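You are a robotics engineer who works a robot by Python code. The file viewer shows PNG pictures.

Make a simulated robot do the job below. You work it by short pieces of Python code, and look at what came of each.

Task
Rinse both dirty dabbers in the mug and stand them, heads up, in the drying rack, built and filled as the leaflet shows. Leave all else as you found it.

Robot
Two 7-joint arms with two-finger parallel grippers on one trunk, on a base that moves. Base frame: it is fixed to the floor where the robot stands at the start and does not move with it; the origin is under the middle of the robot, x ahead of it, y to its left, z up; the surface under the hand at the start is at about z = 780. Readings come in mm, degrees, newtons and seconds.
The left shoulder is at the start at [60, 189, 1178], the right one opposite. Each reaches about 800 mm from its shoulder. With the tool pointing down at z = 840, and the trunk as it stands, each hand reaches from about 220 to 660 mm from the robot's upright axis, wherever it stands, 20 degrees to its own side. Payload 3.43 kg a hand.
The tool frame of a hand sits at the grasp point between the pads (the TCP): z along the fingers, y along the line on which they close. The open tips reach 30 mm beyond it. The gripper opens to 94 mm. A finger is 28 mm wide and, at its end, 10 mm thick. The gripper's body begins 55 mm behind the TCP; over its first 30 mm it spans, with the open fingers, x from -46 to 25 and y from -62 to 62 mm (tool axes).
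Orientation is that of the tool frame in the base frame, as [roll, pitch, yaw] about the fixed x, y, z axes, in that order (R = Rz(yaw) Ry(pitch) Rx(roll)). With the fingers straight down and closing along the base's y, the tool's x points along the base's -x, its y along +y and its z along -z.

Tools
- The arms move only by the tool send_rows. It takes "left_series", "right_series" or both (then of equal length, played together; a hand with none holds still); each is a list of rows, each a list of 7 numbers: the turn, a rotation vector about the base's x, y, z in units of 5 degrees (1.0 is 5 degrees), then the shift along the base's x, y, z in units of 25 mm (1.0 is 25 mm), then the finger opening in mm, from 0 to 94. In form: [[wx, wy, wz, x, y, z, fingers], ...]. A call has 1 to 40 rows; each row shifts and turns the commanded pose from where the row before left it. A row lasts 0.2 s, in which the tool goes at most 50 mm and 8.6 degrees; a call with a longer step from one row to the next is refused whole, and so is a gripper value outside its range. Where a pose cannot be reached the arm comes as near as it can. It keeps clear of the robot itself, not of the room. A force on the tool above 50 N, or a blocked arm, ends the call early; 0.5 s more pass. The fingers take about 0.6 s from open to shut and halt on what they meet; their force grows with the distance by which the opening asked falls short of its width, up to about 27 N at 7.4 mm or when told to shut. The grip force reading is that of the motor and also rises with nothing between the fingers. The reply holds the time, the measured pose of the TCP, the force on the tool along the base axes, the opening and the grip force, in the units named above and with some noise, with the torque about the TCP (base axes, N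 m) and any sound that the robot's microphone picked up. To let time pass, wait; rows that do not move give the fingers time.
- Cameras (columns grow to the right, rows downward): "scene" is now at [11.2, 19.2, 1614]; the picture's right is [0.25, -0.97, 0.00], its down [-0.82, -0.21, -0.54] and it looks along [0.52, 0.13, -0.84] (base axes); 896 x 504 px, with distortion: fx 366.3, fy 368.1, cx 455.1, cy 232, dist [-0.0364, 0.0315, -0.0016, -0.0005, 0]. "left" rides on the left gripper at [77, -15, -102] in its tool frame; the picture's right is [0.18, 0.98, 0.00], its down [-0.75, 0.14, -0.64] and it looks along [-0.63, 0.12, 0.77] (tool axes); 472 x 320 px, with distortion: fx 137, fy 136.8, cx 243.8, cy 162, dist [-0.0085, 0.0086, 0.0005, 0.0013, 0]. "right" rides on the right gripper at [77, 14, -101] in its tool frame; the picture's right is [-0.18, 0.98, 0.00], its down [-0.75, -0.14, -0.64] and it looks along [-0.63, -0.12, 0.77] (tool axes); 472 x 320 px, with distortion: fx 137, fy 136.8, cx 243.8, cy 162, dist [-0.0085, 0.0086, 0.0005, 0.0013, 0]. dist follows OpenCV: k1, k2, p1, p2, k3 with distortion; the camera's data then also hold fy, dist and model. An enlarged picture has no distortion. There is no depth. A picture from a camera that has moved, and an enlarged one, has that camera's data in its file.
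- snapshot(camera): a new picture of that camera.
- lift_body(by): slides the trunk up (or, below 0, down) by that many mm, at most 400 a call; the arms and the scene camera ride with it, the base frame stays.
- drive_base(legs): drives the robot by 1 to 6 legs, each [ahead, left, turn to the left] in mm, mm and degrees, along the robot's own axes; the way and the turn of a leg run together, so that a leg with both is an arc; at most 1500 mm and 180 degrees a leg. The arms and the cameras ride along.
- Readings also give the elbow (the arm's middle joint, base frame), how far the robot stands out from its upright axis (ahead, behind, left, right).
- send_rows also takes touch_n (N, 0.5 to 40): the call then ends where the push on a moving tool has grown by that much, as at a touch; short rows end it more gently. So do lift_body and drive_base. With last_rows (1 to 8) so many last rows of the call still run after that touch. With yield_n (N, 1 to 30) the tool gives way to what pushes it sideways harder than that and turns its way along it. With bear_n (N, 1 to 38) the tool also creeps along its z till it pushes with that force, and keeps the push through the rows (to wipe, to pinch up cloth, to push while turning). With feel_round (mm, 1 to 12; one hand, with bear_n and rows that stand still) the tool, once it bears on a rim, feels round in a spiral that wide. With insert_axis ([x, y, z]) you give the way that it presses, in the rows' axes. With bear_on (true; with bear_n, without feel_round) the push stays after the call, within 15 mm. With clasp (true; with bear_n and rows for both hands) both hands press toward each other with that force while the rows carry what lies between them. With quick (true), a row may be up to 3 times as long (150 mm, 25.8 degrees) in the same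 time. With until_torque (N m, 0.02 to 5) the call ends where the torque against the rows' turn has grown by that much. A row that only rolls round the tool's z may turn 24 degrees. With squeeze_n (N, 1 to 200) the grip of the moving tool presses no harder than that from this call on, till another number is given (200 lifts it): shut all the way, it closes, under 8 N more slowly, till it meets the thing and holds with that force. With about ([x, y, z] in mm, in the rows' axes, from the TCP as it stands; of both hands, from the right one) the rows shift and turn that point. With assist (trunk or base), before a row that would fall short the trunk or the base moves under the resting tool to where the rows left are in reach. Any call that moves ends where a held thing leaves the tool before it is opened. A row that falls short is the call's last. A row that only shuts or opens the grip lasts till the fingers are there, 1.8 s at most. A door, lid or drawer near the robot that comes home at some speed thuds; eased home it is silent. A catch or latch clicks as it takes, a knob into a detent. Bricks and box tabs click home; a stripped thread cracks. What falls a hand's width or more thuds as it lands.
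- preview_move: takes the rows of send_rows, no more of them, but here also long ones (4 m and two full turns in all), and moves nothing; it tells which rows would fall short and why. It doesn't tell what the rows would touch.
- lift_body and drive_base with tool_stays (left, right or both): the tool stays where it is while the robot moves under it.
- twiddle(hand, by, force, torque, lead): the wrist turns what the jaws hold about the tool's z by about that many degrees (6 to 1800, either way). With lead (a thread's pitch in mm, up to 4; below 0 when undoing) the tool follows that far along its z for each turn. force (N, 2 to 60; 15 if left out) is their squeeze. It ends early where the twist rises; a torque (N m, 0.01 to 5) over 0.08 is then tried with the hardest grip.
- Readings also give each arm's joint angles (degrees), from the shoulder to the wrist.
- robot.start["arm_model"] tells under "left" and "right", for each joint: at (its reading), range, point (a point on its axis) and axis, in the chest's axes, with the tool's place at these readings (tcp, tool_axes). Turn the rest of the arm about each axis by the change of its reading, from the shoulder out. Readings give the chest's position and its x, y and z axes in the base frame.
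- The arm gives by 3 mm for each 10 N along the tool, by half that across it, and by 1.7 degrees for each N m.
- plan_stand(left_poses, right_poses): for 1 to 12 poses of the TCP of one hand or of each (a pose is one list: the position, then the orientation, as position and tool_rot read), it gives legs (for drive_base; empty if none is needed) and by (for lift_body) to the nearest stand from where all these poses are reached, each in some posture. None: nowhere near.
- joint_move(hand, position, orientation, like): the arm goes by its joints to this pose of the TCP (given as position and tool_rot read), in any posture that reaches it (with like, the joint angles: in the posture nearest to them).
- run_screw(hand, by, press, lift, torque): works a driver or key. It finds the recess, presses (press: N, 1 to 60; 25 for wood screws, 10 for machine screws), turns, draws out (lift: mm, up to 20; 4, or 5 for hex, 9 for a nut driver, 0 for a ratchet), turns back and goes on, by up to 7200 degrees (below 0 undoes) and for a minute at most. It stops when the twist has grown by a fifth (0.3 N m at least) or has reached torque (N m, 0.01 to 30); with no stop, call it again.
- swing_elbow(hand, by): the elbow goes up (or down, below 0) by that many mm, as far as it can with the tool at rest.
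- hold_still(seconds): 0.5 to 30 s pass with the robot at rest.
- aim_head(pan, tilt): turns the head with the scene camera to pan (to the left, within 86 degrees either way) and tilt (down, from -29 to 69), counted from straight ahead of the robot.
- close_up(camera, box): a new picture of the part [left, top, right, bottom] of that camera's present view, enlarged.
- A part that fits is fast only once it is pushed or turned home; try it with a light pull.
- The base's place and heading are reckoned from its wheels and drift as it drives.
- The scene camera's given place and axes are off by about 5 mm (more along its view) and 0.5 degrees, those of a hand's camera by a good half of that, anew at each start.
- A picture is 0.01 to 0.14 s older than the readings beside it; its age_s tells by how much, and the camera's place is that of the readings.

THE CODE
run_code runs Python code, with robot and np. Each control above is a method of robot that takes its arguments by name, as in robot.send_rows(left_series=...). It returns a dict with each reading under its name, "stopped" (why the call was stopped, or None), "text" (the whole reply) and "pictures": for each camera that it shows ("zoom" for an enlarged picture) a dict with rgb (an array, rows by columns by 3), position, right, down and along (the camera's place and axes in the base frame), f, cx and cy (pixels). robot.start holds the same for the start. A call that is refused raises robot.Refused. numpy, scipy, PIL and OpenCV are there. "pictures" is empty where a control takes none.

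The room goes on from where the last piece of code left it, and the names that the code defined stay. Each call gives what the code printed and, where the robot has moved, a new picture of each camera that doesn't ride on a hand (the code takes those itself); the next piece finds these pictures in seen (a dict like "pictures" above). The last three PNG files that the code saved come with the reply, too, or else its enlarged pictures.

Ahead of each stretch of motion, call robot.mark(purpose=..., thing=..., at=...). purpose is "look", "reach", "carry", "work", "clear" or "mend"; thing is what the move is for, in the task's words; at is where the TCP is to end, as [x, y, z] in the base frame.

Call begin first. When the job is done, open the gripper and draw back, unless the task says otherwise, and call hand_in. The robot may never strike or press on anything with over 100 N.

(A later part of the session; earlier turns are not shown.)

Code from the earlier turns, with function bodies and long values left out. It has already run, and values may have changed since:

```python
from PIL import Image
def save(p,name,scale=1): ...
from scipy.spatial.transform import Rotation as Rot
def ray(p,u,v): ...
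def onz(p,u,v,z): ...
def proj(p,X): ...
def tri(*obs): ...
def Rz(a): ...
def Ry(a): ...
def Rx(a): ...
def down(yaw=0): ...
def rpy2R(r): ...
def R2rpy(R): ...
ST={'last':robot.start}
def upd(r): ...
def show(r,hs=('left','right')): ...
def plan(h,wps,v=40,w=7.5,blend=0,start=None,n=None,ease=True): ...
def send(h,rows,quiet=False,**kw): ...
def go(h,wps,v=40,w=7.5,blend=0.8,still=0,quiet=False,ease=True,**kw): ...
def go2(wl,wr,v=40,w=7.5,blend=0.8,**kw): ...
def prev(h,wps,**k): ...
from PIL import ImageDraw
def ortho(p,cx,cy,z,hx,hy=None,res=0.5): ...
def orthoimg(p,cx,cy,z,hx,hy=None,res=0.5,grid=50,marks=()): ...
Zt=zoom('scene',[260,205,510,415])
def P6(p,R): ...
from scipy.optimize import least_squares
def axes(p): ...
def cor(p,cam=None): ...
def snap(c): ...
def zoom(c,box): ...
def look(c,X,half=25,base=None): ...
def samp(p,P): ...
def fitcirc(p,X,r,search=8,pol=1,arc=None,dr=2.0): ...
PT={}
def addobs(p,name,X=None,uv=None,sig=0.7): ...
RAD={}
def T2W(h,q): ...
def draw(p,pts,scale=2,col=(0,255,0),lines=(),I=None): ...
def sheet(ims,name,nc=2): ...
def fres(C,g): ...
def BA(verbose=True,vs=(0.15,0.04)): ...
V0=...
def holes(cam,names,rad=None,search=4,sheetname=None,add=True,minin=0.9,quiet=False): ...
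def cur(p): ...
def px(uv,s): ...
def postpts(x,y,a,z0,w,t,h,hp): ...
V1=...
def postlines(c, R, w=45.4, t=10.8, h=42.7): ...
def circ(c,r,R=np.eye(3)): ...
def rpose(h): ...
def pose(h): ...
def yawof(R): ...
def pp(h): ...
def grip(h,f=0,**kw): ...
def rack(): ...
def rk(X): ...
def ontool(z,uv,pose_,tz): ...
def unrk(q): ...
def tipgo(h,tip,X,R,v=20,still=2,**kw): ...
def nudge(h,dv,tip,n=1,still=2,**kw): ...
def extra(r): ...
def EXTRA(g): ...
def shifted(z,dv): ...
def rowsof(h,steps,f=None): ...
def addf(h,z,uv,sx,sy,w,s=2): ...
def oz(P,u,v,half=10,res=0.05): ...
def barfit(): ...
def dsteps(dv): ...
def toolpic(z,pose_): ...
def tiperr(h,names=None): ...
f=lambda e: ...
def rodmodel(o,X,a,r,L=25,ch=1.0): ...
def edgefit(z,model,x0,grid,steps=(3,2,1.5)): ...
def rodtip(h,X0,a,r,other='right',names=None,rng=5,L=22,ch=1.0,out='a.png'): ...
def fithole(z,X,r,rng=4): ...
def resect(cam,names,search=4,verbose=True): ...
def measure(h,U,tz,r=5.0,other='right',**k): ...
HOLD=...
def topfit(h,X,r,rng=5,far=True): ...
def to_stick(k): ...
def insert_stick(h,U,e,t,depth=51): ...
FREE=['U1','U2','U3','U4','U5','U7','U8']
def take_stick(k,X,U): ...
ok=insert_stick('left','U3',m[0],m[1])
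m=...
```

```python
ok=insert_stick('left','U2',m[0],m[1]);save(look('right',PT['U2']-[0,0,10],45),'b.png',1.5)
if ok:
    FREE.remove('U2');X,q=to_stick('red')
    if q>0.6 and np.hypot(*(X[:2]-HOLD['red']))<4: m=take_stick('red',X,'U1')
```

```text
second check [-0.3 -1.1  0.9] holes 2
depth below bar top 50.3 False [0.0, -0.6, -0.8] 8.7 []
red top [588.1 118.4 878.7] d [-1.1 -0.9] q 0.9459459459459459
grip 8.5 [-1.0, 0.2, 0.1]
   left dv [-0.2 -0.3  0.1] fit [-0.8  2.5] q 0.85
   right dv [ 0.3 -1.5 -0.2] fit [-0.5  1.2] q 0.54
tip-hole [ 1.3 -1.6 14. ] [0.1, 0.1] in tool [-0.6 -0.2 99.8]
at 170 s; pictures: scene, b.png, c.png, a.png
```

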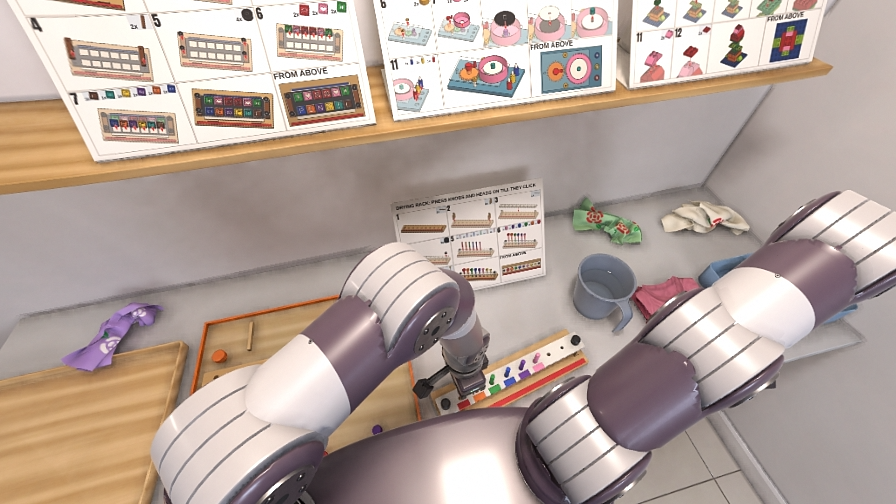

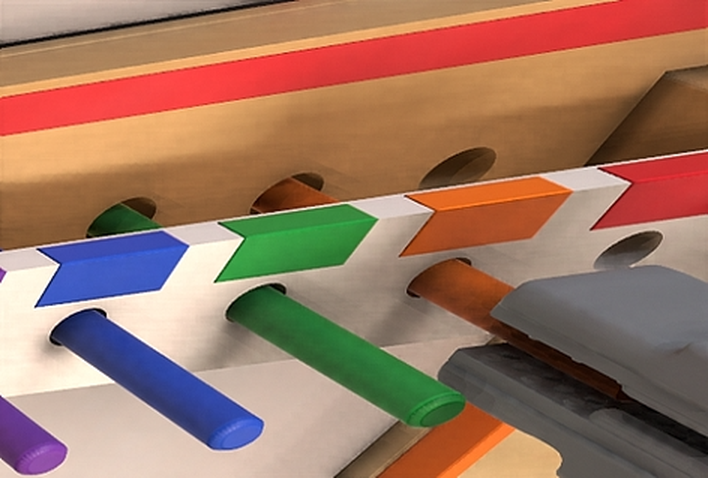

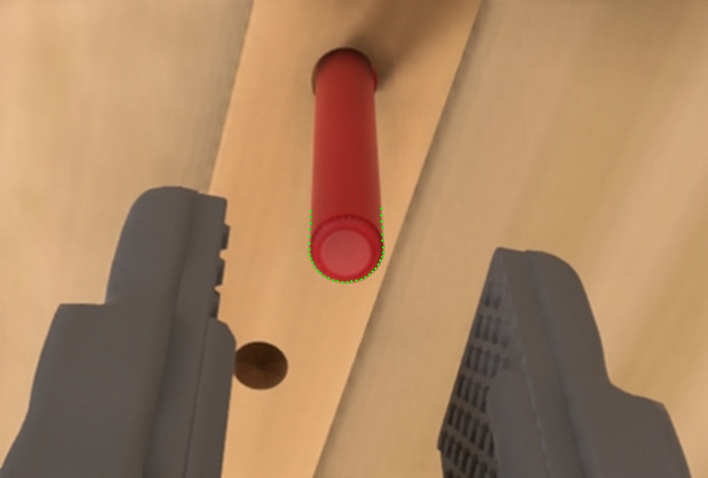

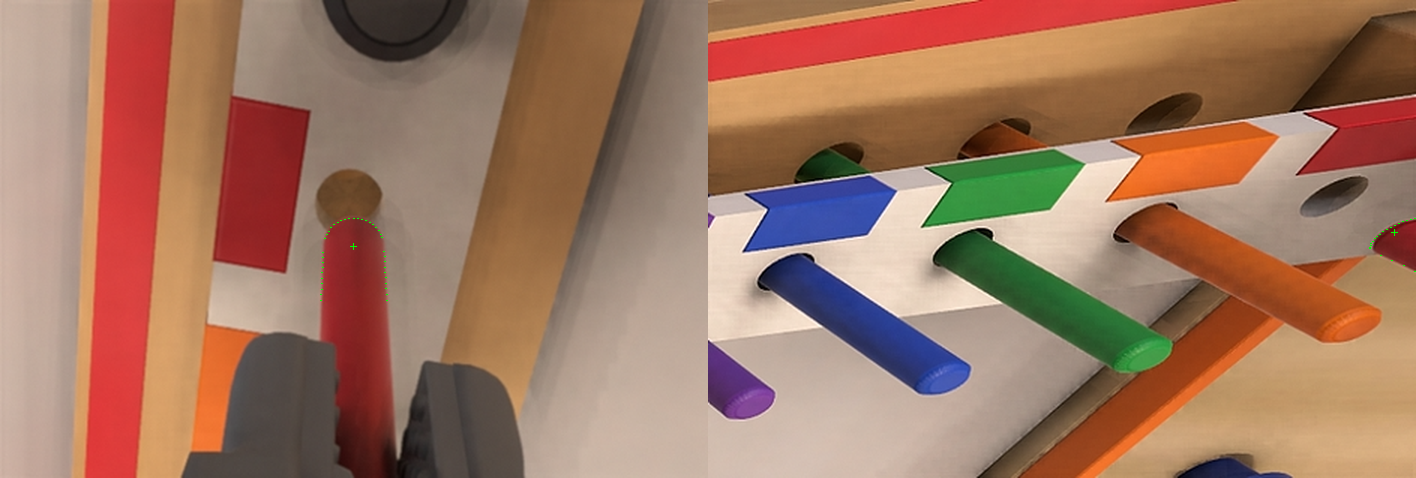

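```python
ok=insert_stick('left','U1',m[0],m[1]);print(ok)
HD0=dict(orange=(648.7,243.7,812),pink=(560,205.8,809),blue=(542.6,-158.4,811),green=(527,268,811),red=(358,0,811),purple=(380,-122,810))
src=dict(orange=V0[1],pink=V0[1],blue=V0[0],green=V1[1],red=V0[2],purple=V0[3])
ims=[]
for k,X in HD0.items():
    I=orthoimg(cur(src[k]),X[0]-4,X[1]-2,811,26,26,0.1,10);ImageDraw.Draw(I).text((30,30),k,fill=(0,0,0));ims.append(I)
sheet(ims,'a.png',3)
save(look('left',PT['U1'],30),'b.png',1.5)
```

```text
second check [-0.7 -0.2  4.3] holes 1
depth below bar top 50.8 True [-0.9, -0.2, 1.1] 8.6 []
True
at 175 s; pictures: scene, a.png, b.png
```

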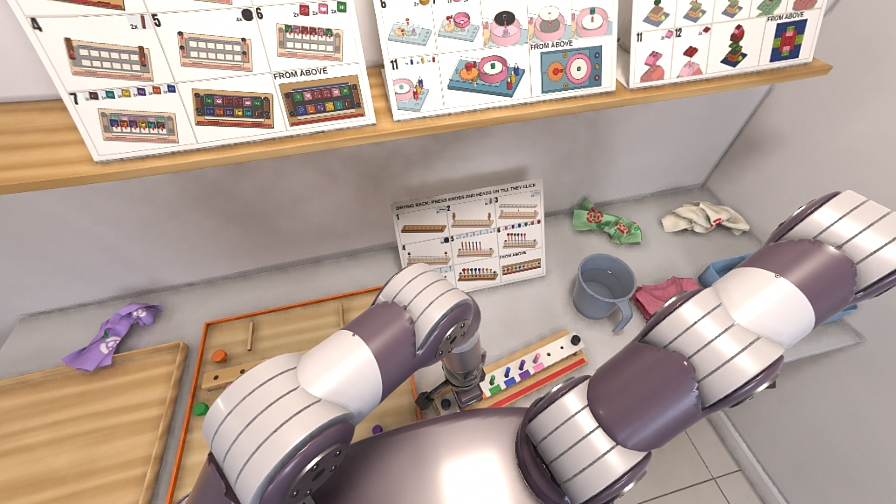

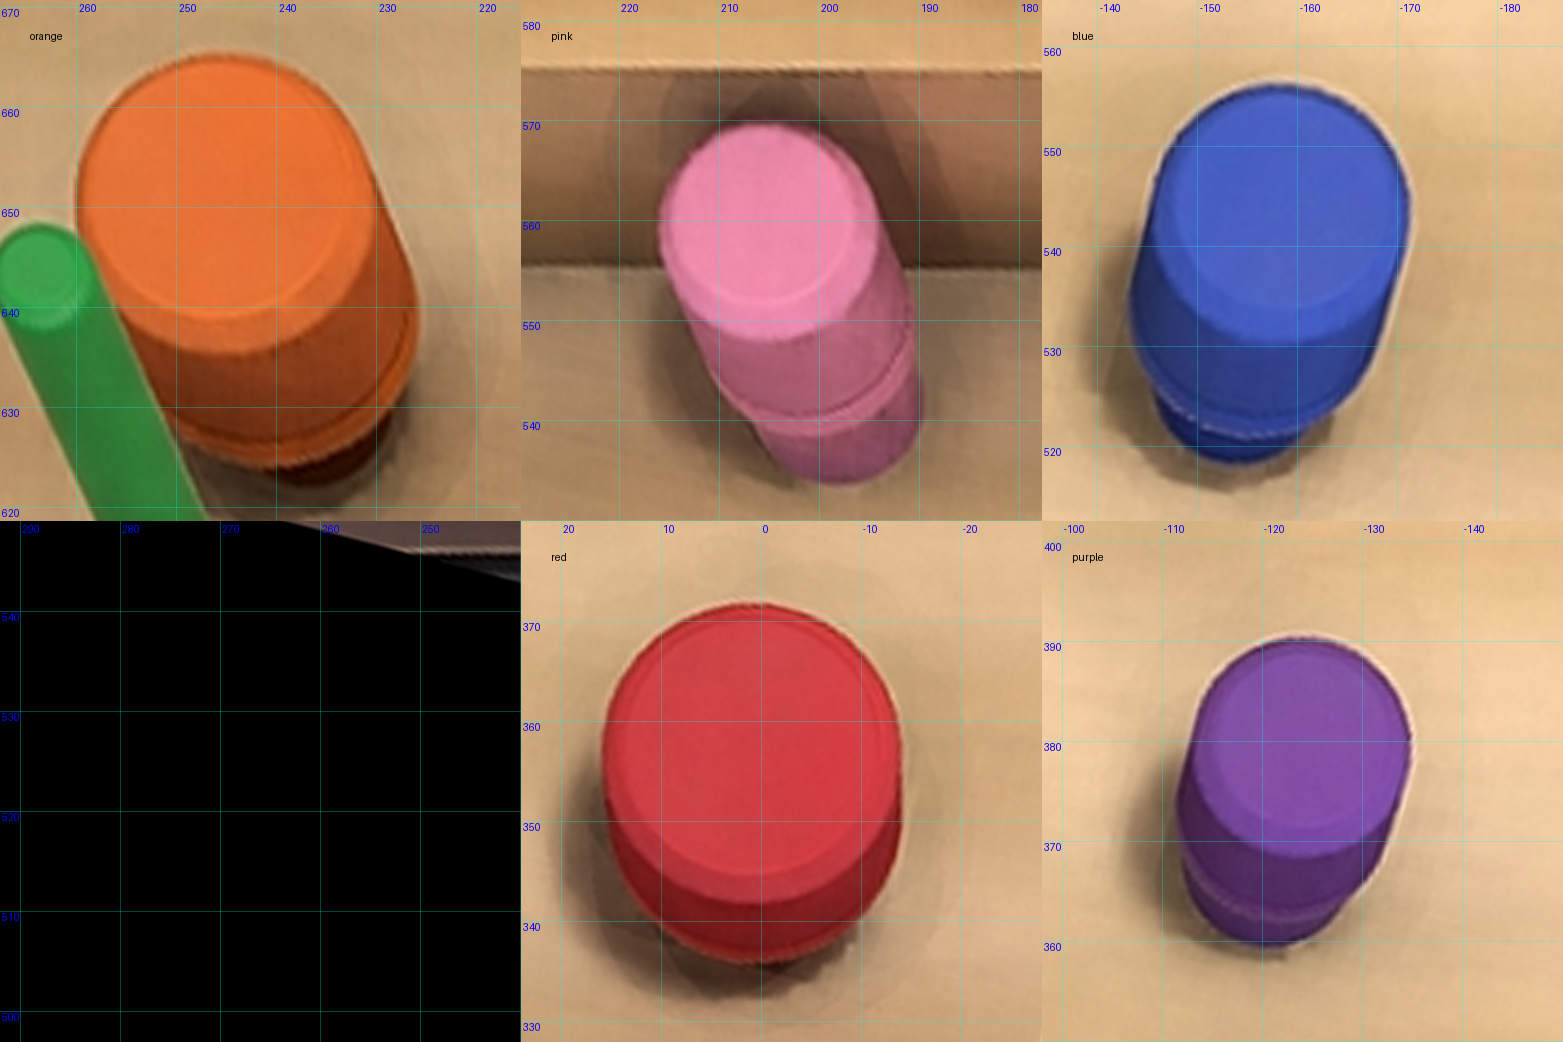

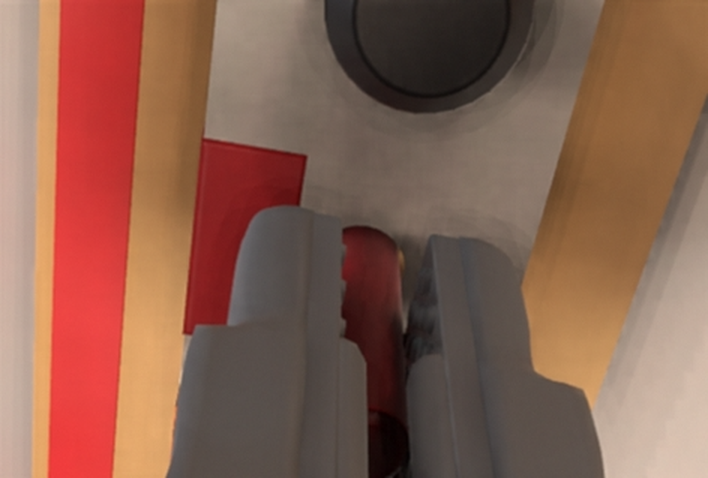

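```python
HD=dict(orange=(649.7,244.2,15),pink=(558.7,204.9,11),blue=(542.9,-157.9,13),red=(356.2,0.9,15),purple=(379,-123.6,11))
C=fitcirc(cur(V0[1]),[527,268,812],13,6,0,dr=1);print(C)
Zt0=cur(dict(Zt,cam='scene',stand=0,raw=Zt));orthoimg(Zt0,527,268,812,30,30,0.1,10).save('a.png')
for k,yaws in(('red',(-80,-45,-120)),('purple',(-80,-45,-120)),('orange',(-80,)),('pink',(0,))):
    for y in yaws:
        x0,y0,_=HD[k];print(k,y,end=' ');prev('left',[([391,-322,935],None),([max(x0,420),y0-40,930],down(y)),([x0,y0,880],None),([x0,y0,827],None)],v=50)
```

```text
(array([527.5, 268.4, 812. ]), np.float64(13.002719488701134), 0.04638135619258055, 0.9666666666666667)
red -80 every row is in reach
red -45 every row is in reach
red -120 every row is in reach
purple -80 every row is in reach
purple -45 every row is in reach
purple -120 every row is in reach
orange -80 every row is in reach
pink 0 every row is in reach
at 175 s; pictures: scene, a.png
```

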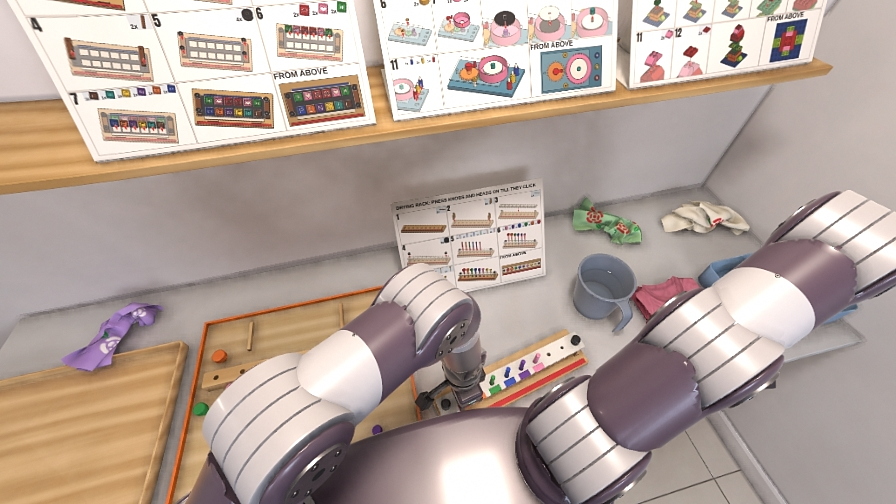

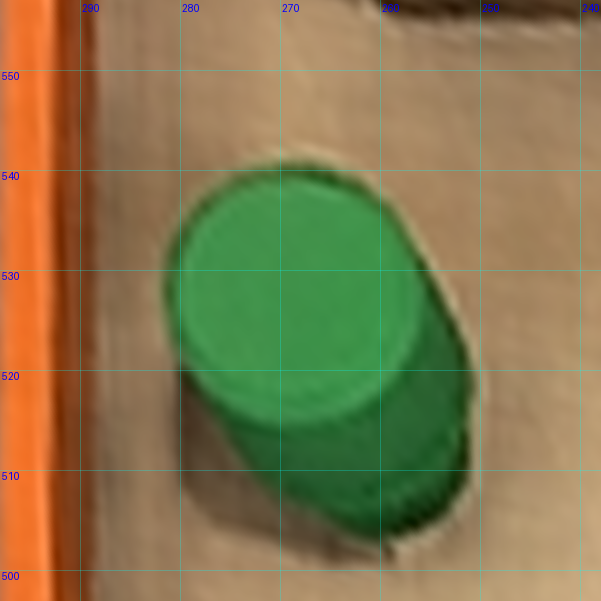

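```python
HD['green']=(527.5,268.4,13)
def to_head(k,yaw,off=(0,0),op=None):
    h='left';p,R=pose(h);x0,y0,r=HD[k];op=op or 2*r+16
    robot.mark(purpose='clear',thing='part in the rack',at=[float(p[0]),float(p[1]),955]);grip(h,min(94,ST['last']['left_width']+14),quiet=True)
    robot.mark(purpose='reach',thing=k+' head',at=[x0+off[0],y0+off[1],829])
    up=max(p[2]+32,935);x0+=off[0];y0+=off[1]
    go(h,[([p[0],p[1],up],None),([max(p[0]+25,425),p[1]+80,up+8],None,op),([max(x0,400),y0-35,905],down(yaw),op),([x0,y0,885],None),([x0,y0,868],None)],still=1,quiet=True)
    X,q,I=topfit(h,np.array([HD[k][0],HD[k][1],812.3]),r);print(k,'top',X,'d',X[:2]-HD[k][:2],'q',q);I.save('c.png');return X,q
def topfit(h,X,r,rng=5,dep=12,z=None,dv=None):
    z=look(h,X,r+9)
    if dv is not None: z=shifted(z,dv)
    o=z['position'];a0=np.arctan2(o[1]-X[1],o[0]-X[0])
    def model(x):
        P=np.array([X[0]+x[0],X[1]+x[1],X[2]]);an=a0+np.pi+np.radians(np.linspace(-90,90,25));U=np.stack([np.cos(an),np.sin(an),0*an],1)
        s=np.array([-np.sin(a0),np.cos(a0),0]);Q=[P+g*r*s-[0,0,t] for t in np.linspace(2,dep,6) for g in(-1,1)];N=[g*s for t in range(6) for g in(-1,1)]
        return np.vstack([P+U*r,Q]),np.vstack([U,N])
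    g=np.arange(-rng,rng+.01,.5);x,q,uv=edgefit(z,model,np.zeros(2),[np.array([i,j]) for i in g for j in g])
    I=draw(z,[],1.5);dd=ImageDraw.Draw(I)
    for u,w in (uv+.5)*1.5-.5: dd.ellipse([u-1,w-1,u+1,w+1],fill=(0,255,0))
    ST['topz']=z
    return np.array([X[0]+x[0],X[1]+x[1],X[2]]),q,I
X,q=to_head('pink',0,(-4.5,0))
COL=dict(red='U1',orange='U2',green='U3',blue='U4',purple='U5',pink='U6')
def sticktops(ks,out='a.png'):
    ims=[];dv=resect('right',['U7','U8'],verbose=False)
    for k in ks:
        X0=PT[COL[k]]+[0,0,41];A,qa,I=topfit('scene',X0,5,4,8);za=ST['topz'];B,qb,J=topfit('right',X0,5,5,8,dv=dv);zb=ST['topz']
        T,e=tri((za,*proj(za,A)),(zb,*proj(zb,B)));print(k,'scene',A-PT[COL[k]],'q %.2f %.2f'%(qa,qb),'stereo',T-PT[COL[k]],e);PT['S'+k]=A;ims+=[I.resize((448,253)),J.resize((373,253))]
    sheet(ims,out,4)
sticktops(COL)
```

```text
pink top [557.6 204.9 812.3] d [-1.1  0. ] q 0.6486486486486487
red scene [-0.6  1.9 41. ] q 0.97 0.38 stereo [-0.7  1.9 38.5] [0.8, 0.8]
orange scene [ 0.4  0.5 41. ] q 1.00 0.73 stereo [ 0.4  0.5 41.5] [0.2, 0.2]
green scene [-0.5  1.3 41. ] q 1.00 0.62 stereo [-0.5  1.4 41.6] [0.2, 0.2]
blue scene [ 0.9  1.2 41. ] q 1.00 0.70 stereo [ 0.9  1.3 41.4] [0.2, 0.2]
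purple scene [ 1.   1.2 41. ] q 1.00 0.84 stereo [ 1.1  1.3 41.4] [0.2, 0.2]
pink scene [-0.7  1.  41. ] q 0.97 0.89 stereo [-0.8  1.1 41.5] [0.1, 0.1]
at 179 s; pictures: scene, c.png, a.png
```

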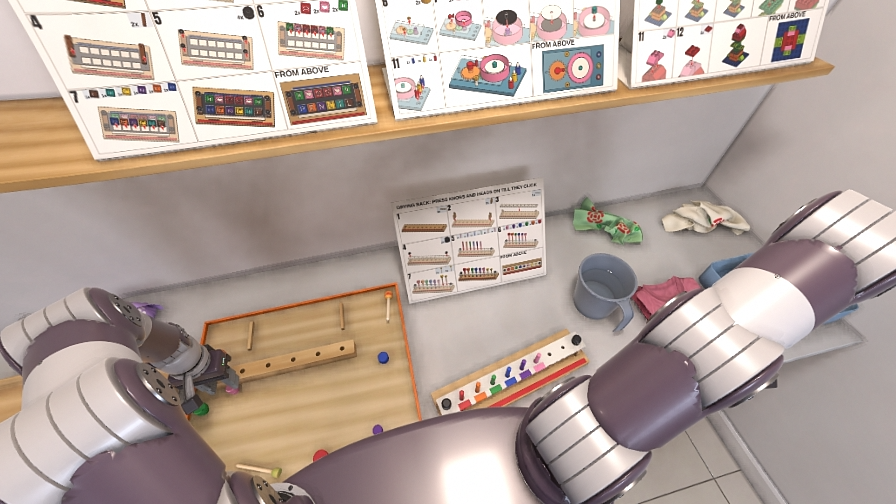

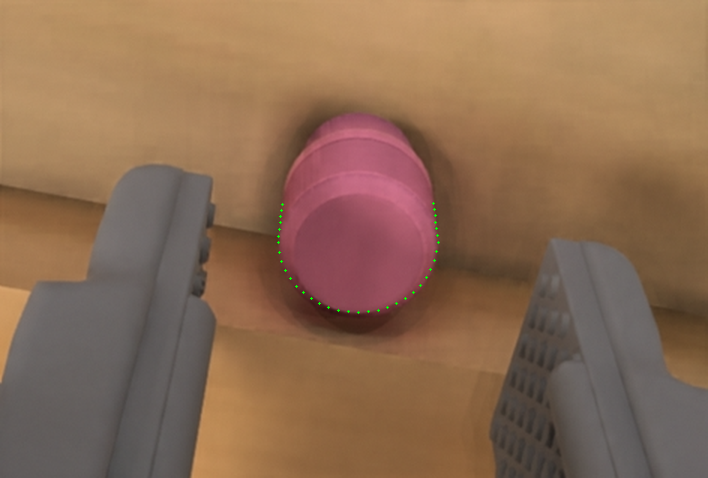

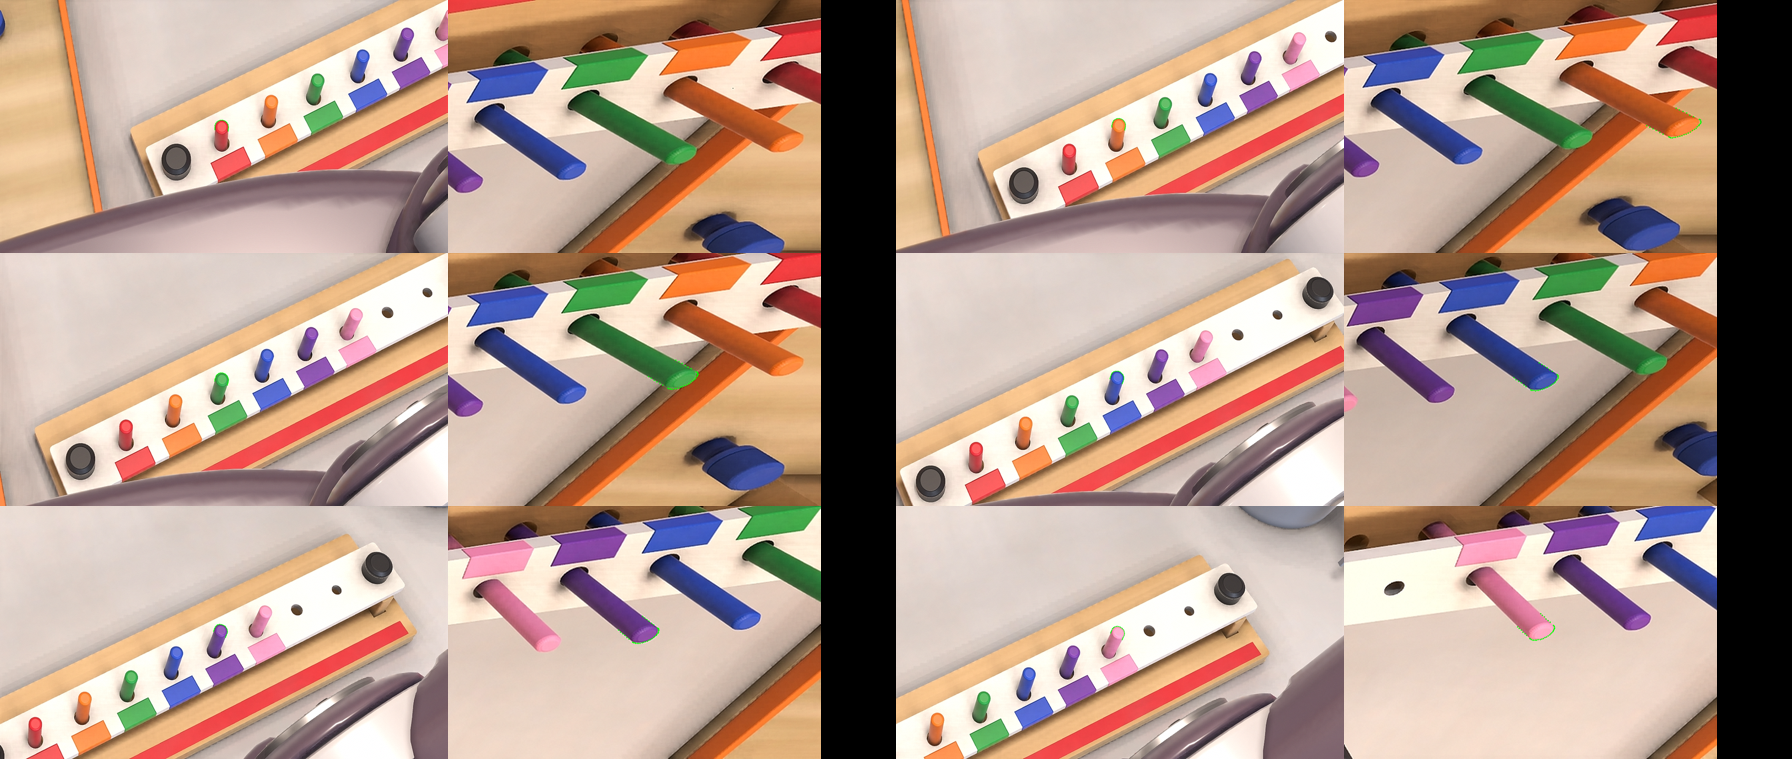

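```python
z=look('left',[565,205,812],20)
for k in COL: PT['S'+k][2]=879.5
zt=topfit('left',np.array([557.6,204.9,812.3]),11);z=ST['topz'];print(zt[:2])
edge=onz(z,*px((497,372),1.5),817)[0],onz(z,*px((30,291),1.5),817)[0];print('holder edge',edge)
def take_head(k,X,off=(0,0),hover=22):
    h='left';p,R=pose(h);r=HD[k][2]
    rr=send(h,rowsof(h,[([X[0]+off[0]-p[0],X[1]+off[1]-p[1],-10],1),([0,0,829.5-p[2]+10],3),([0,0,0],1)],2*r+12),quiet=True,touch_n=5)
    if rr['stopped']: print(rr['stopped']);return None
    rr=grip(h,quiet=True);pg=(pose(h)[0]+rpose(h)[0])/2;print('grip',rr['left_width'],rr['left_wrist_force'],pg)
    if abs(rr['left_width']-2*r+1.2)>1.5: return None
    tz=pg[2]-786.3;S=PT['S'+k];tgt=np.array([S[0],S[1],880.5+hover])-down(-80)@np.array([off[0],0,tz])
    robot.mark(purpose='carry',thing=k+' head',at=[float(tgt[0]),float(tgt[1]),913])
    go(h,[([pg[0]+min(off[0],0),pg[1],885],None),([max(pg[0]-20,430),pg[1]-70,925],None),([tgt[0]+45,tgt[1]+45,965],down(-80)),([tgt[0]+4,tgt[1]+4,958],None),(tgt,None)],still=2,quiet=True)
    p,R=pose(h);B=p+R@[off[0],0,tz]
    sheet([draw(look('left',B,25),[B,S],2),draw(look('right',B,30),[B,S],2)],'a.png');return tz
offx=min(edge)-17.5-X[0];print(offx)
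tz=take_head('pink',X,(offx,0))
```

```text
(array([557.6, 204.9, 812.3]), 0.6216216216216216)
holder edge (np.float64(570.2040401996663), np.float64(569.8011427667184))
-5.324053066752185
grip 20.7 [-0.4, 0.2, -0.4] [550.4 205.2 829.5]
at 187 s; pictures: scene, a.png
```

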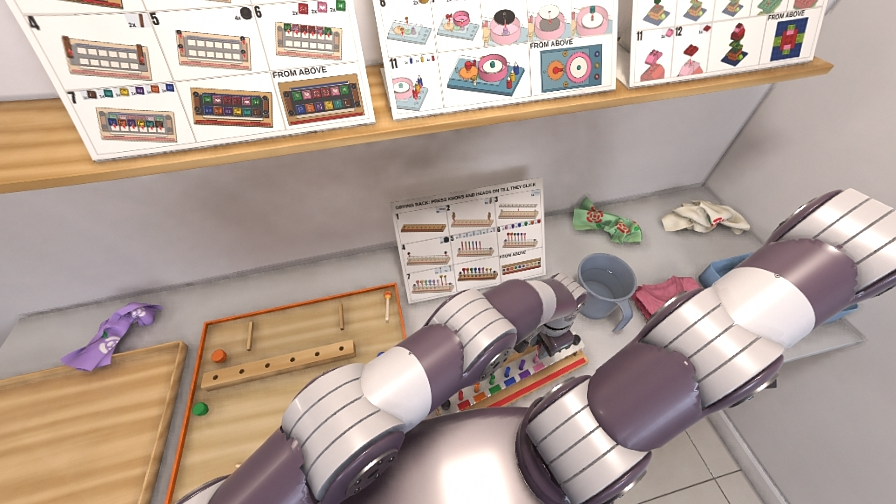

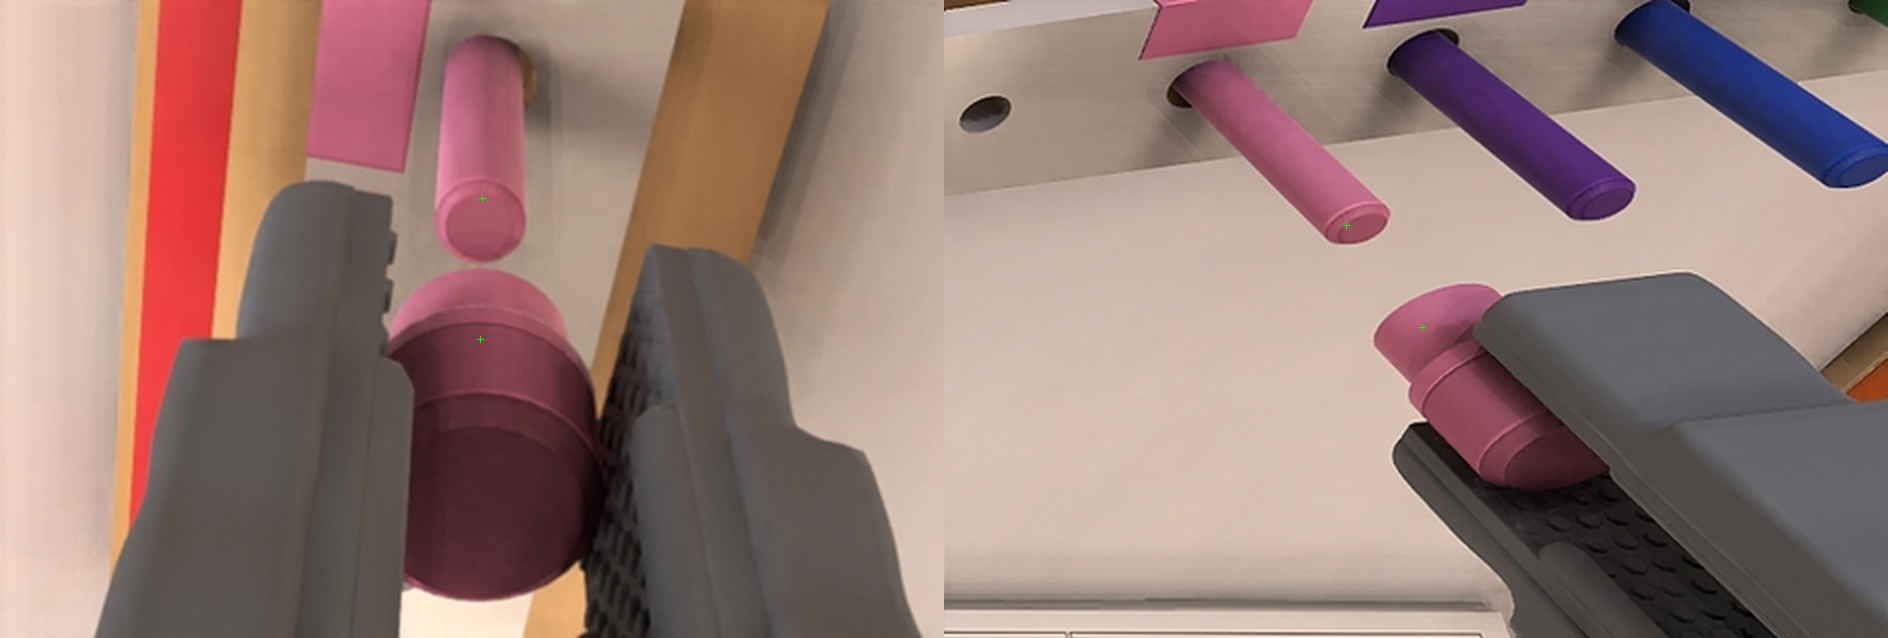

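```python
BARE=['red','orange','green','blue','purple','pink']
def resect2(cam,ks,hs=(),verbose=True):
    b=snap(cam);H,W=b['rgb'].shape[:2];ob=[]
    for k in ks:
        X=PT['S'+k];uv=proj(b,X)
        if not(12<uv[0]<W-12 and 12<uv[1]<H-12) or (X-b['position'])@b['along']<0: continue
        if cam!='scene' and uv[1]>172 and 130<uv[0]<345: continue
        C,q,I=topfit(cam,X,5,4,8)
        if q>=.7: ob.append((k,X,(C-b['position'])/np.linalg.norm(C-b['position'])))
    for n in hs:
        X=PT[n];uv=proj(b,X)
        if not(10<uv[0]<W-10 and 10<uv[1]<H-10) or (uv[1]>172 and 130<uv[0]<345): continue
        z=look(cam,X,15,b);C,inl=fithole(z,X,RAD[n],4)
        if inl>=.85: ob.append((n,X,(C-z['position'])/np.linalg.norm(C-z['position'])))
    def f(x):
        Q=Rot.from_rotvec(np.radians(x[3:])).as_matrix();r=[]
        for n,X,u in ob:
            v=X-b['position']-x[:3];u=Q@u;r+=list((v-u*(v@u))/(0.1+0.0003*np.linalg.norm(v)))
        return np.array(r+list(x[:3]/1.0)+list(x[3:]/0.05))
    s=least_squares(f,np.zeros(6),loss='soft_l1',f_scale=2);ST['nres']=len(ob)
    if verbose or not ob: print(' resect',cam,[o[0] for o in ob],np.round(s.x,2).tolist(),'maxres %.1f'%abs(s.fun).max())
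    return s.x[:3]
def fitshape(z,X0,a,shape,rng=4):
    o=z['position'];v=(X0-o)/np.linalg.norm(X0-o);e1=np.cross(a,v);e1/=np.linalg.norm(e1);e2=np.cross(v,e1)
    g=np.arange(-rng,rng+.01,.5);x,q,uv=edgefit(z,lambda x:shape(o,X0+x[0]*e1+x[1]*e2,a),np.zeros(2),[np.array([i,j]) for i in g for j in g])
    X=X0+x[0]*e1+x[1]*e2;I=draw(z,[X],1.5);dd=ImageDraw.Draw(I)
    for u,w in (uv+.5)*1.5-.5: dd.ellipse([u-1,w-1,u+1,w+1],fill=(0,255,0))
    return X,q,I
def arcs(*spec):
    def shape(o,X,a):
        v=X-o;s=np.cross(a,v);s/=np.linalg.norm(s);n=np.cross(a,s);n*=np.sign(-n@v);P=[];N=[]
        for r,t,a1,a2 in spec:
            for an in np.radians(np.linspace(a1,a2,21)):
                u=n*np.cos(an)+s*np.sin(an);P.append(X+a*t+r*u);N.append(u)
        return np.array(P),np.array(N)
    return shape
def headpos(k,t0,side=True):
    h='left';r=HD[k][2];p,R=pose(h);dv=resect2(h,BARE);p=p+dv;X0=p+R@t0;a=-R[:,2]
    z=shifted(look(h,X0-dv+a*12,r+8),dv)
    sh=arcs((9,0,-50,50),(r,26,135,225)) if r<12 else arcs((r,11,-40,40),(r,26,140,220))
    A,qa,I=fitshape(z,X0,a,sh);ims=[I];o,dd=ray(z,*proj(z,A));own=o+dd*((R[:,2]@(X0-o))/(R[:,2]@dd));print('own view: in tool',R.T@(own-p),'q %.2f'%qa)
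    res=own
    if side:
        d2=resect2('right',BARE,['U7','U8']);z2=shifted(look('right',X0-d2,22),d2)
        B,qb,J=fitshape(z2,own,a,arcs((9,0,-80,80)),3);ims.append(J);T,e=tri((z,*proj(z,A)),(z2,*proj(z2,B)));print('stereo: in tool',R.T@(T-p),e,'q %.2f'%qb)
        if qb>0.6 and max(e)<0.5 and np.linalg.norm(T-own)<2.5: res=T
    sheet(ims,'a.png');e=res-PT['S'+k]-[0,0,1];print('collar - stick top',e);return e,R.T@(res-p)
e,t=headpos('pink',np.array([-7,0,43.2]))
```

```text
resect left ['blue', 'purple', 'pink'] [-0.51, 2.14, -0.66, 0.01, 0.0, 0.01] maxres 2.1
own view: in tool [-6.7  0.  43.2] q 0.95
 resect right ['blue', 'purple', 'pink', 'U7', 'U8'] [0.44, -1.38, -0.34, -0.03, -0.01, 0.0] maxres 1.4
stereo: in tool [-6.7 -0.1 43.5] [0.2, 0.2] q 0.90
collar - stick top [ 1.  -2.9 21.8]
at 187 s; pictures: a.png
```

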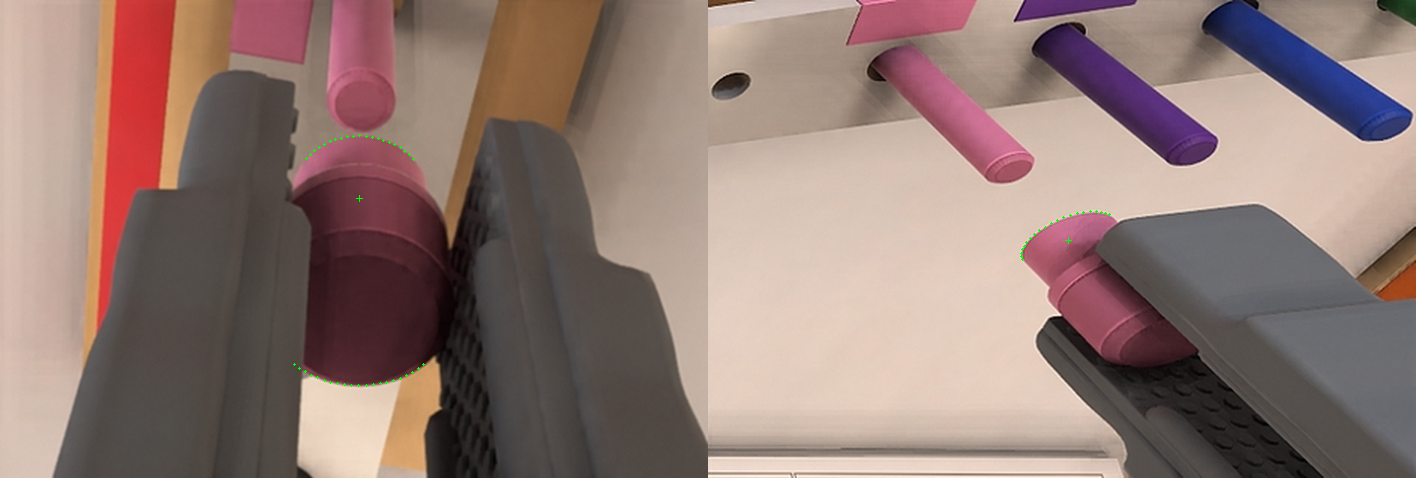

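```python
def headerr(k,t):
    dv=resect2('left',[b for b in BARE if b!=k]+LM);p,R=pose('left');e=p+dv+R@t-PT['S'+k]-[0,0,1];print('check',e);return e,p+dv
LM=[]
def press_head(k,e,t):
    h='left'
    send(h,rowsof(h,[([-e[0],-e[1],-(e[2]-3)*.65],2),([0,0,-(e[2]-3)*.35],1),([0,0,0],1)]),quiet=True)
    e,p0=headerr(k,t)
    if np.hypot(*e[:2])>1.2:
        send(h,rowsof(h,[([-e[0]*.85,-e[1]*.85,-max(0,e[2]-2.5)],1),([0,0,0],1)]),quiet=True);e,p0=headerr(k,t)
    if ST['nres']==0 or np.hypot(*e[:2])>1.6: print('CHECK');return False
    robot.mark(purpose='work',thing=k+' head',at=[float(p0[0]),float(p0[1]),float(p0[2]-e[2]-10)])
    st=[([-e[0]*.7,-e[1]*.7,-0.5],1)] if np.hypot(*e[:2])>0.4 else []
    r=send(h,rowsof(h,st+[([0,0,-(e[2]+16)],9)]),touch_n=13,quiet=True)
    print(r['left_wrist_force'],r['left_width'],extra(r));e,_=headerr(k,t)
    return any('snap' in x or 'click' in x for x in extra(r))
ok=press_head('pink',e,t);print(ok)
sheet([draw(look('left',PT['Spink'],25),[],1.5),draw(look('right',PT['Spink']-[0,0,20],35),[],1.5)],'a.png')
```

```text
resect left ['blue', 'purple'] [-0.3, 1.33, 0.24, 0.01, 0.0, 0.0] maxres 1.3
check [-0.3  0.1  2.3]
[-0.8, -0.2, 6.5] 20.7 ['heard: snap']
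 resect left ['blue', 'purple'] [0.88, 1.85, 0.94, 0.01, -0.01, 0.0] maxres 1.9
check [  0.2   0.2 -11.6]
True
at 191 s; pictures: scene, a.png
```

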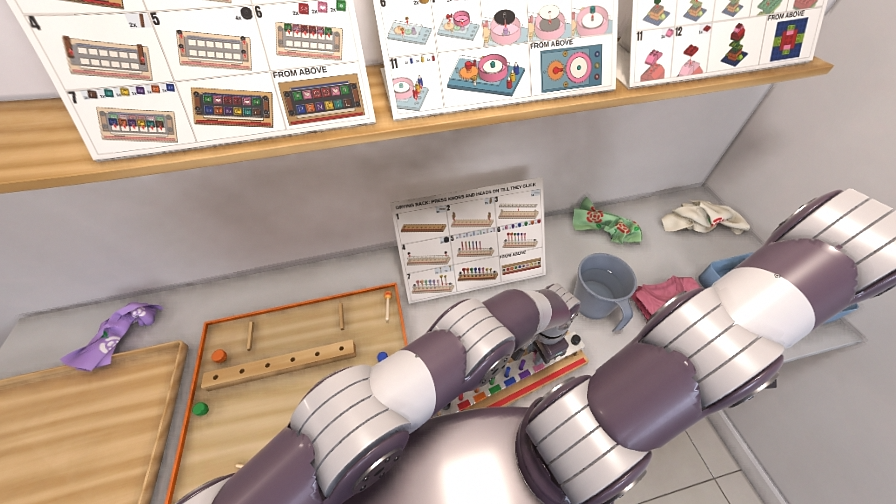

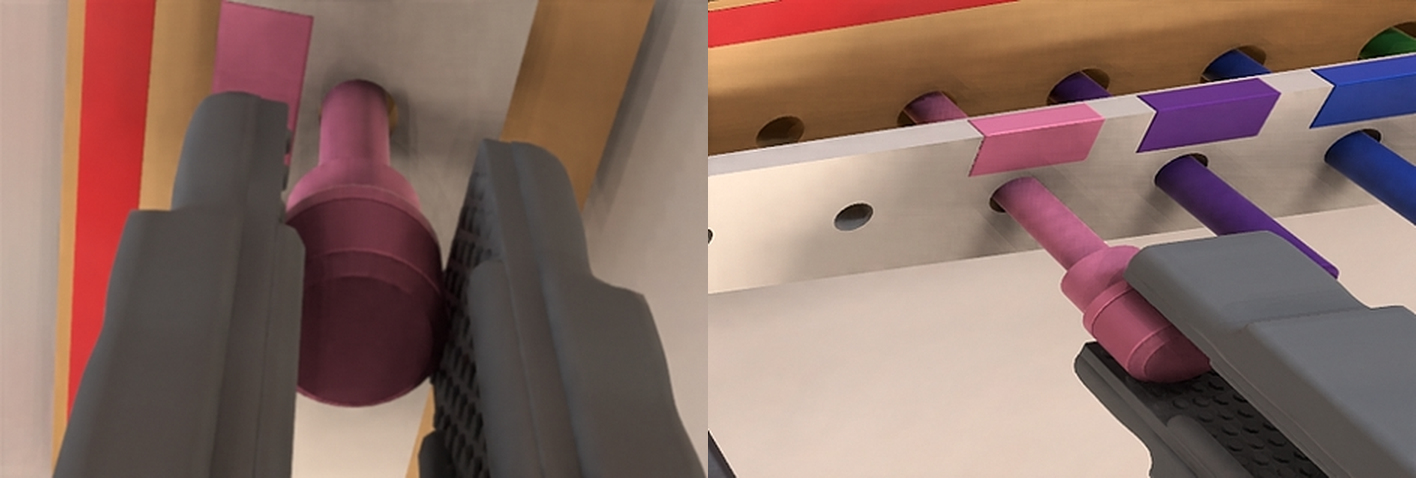

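```python
def pull(k,up=15):
    h='left';p,_=pose(h);robot.mark(purpose='work',thing=k+' head',at=[float(p[0]),float(p[1]),float(p[2]+up)])
    B=PT[COL[k]]-[0,0,37.3];a=draw(look('right',B,22),[],1.5)
    r=send(h,rowsof(h,[([0,0,up],2),([0,0,0],1)]),quiet=True);print('pull',r['left_wrist_force'],extra(r))
    sheet([a,draw(look('right',B,22),[],1.5),draw(look('left',PT['S'+k]-[0,0,10],25),[],1.5)],'b.png',3)
pull('pink')
```

```text
pull [0.0, -0.5, 0.4] []
at 191 s; pictures: scene
```

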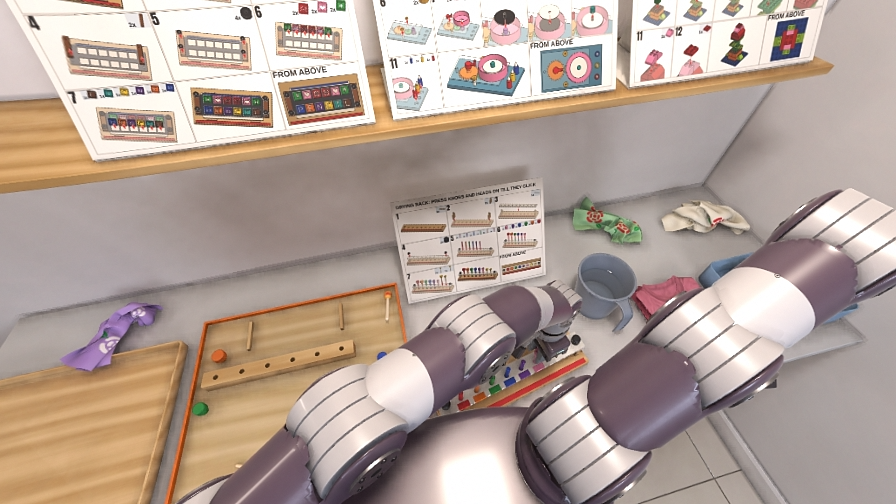

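View /workdir/runs/start0/b.png

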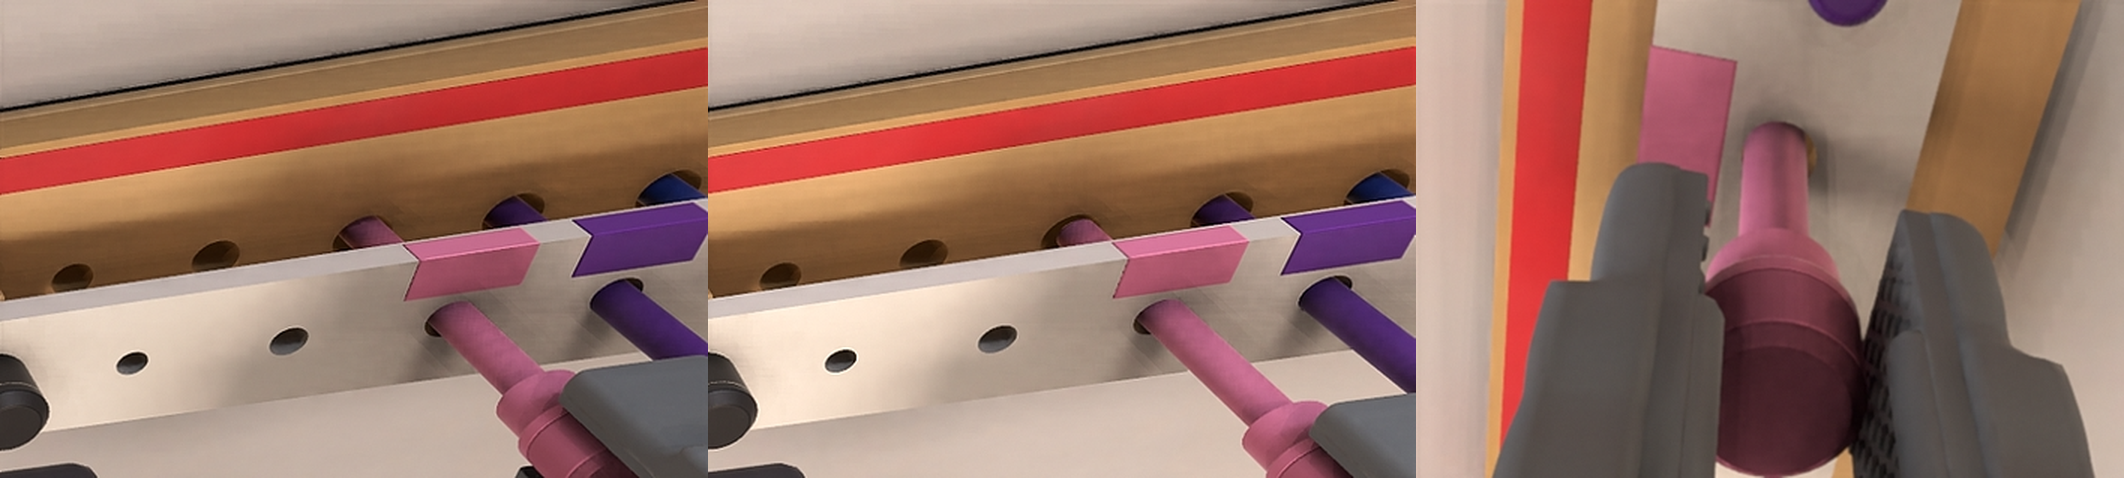

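```python
def setdown(dz=13):
    r=send('left',rowsof('left',[([0,0,-dz],3)]),touch_n=4,quiet=True);print('down',r['left_position'],r['left_wrist_force'],r['stopped'] is not None)
def knobmark():
    X=PT['U0']+[0,0,16];C,q,I=topfit('scene',X,11,3,8);print('knob',C-PT['U0'],q);return C
def fetch_head(k,yaw=-80):
    X,q=to_head(k,yaw);ims=Image.open('c.png')
    sticktops(BARE,out='x.png')
    for b in BARE: PT['S'+b][2]=879.5
    if q<0.55 or np.hypot(*(X[:2]-HD[k][:2]))>4: print('CHECK');return None
    tz=take_head(k,X)
    if tz is None: return None
    return headpos(k,np.array([0,0,tz]))
setdown();BARE.remove('pink')
m=fetch_head('purple')
```

```text
down [424.7, -510.8, 914.5] [0.2, -0.7, 2.4] False
purple top [ 378.1 -125.9  812.3] d [-0.9 -2.3] q 0.918918918918919
red scene [-0.6  1.9 41. ] q 0.95 0.51 stereo [ 0.   1.7 38.7] [0.1, 0.1]
orange scene [ 0.5  0.6 41. ] q 0.97 0.81 stereo [ 0.7  0.5 41.6] [0.5, 0.5]
green scene [-0.9  1.4 41. ] q 1.00 0.57 stereo [-0.6  1.4 41.7] [0.5, 0.5]
blue scene [ 0.5  1.1 41. ] q 1.00 0.78 stereo [ 0.9  1.  41.5] [0.5, 0.5]
purple scene [ 0.5  1.1 41. ] q 1.00 0.81 stereo [ 0.8  1.  41.4] [0.5, 0.5]
grip 20.7 [-0.3, -0.4, 0.4] [ 377.6 -123.6  831.3]
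 resect left ['green', 'blue'] [0.87, 0.35, 0.78, 0.0, -0.01, 0.0] maxres 0.9
own view: in tool [-1.   0.1 45. ] q 0.98
 resect right ['blue', 'purple', 'U7', 'U8'] [0.52, -2.12, 0.29, -0.05, -0.03, 0.03] maxres 2.1
stereo: in tool [-0.8  0.2 44.4] [0.2, 0.2] q 0.81
collar - stick top [ 1.7 -1.  21.6]
at 202 s; pictures: scene, c.png, x.png, a.png
```

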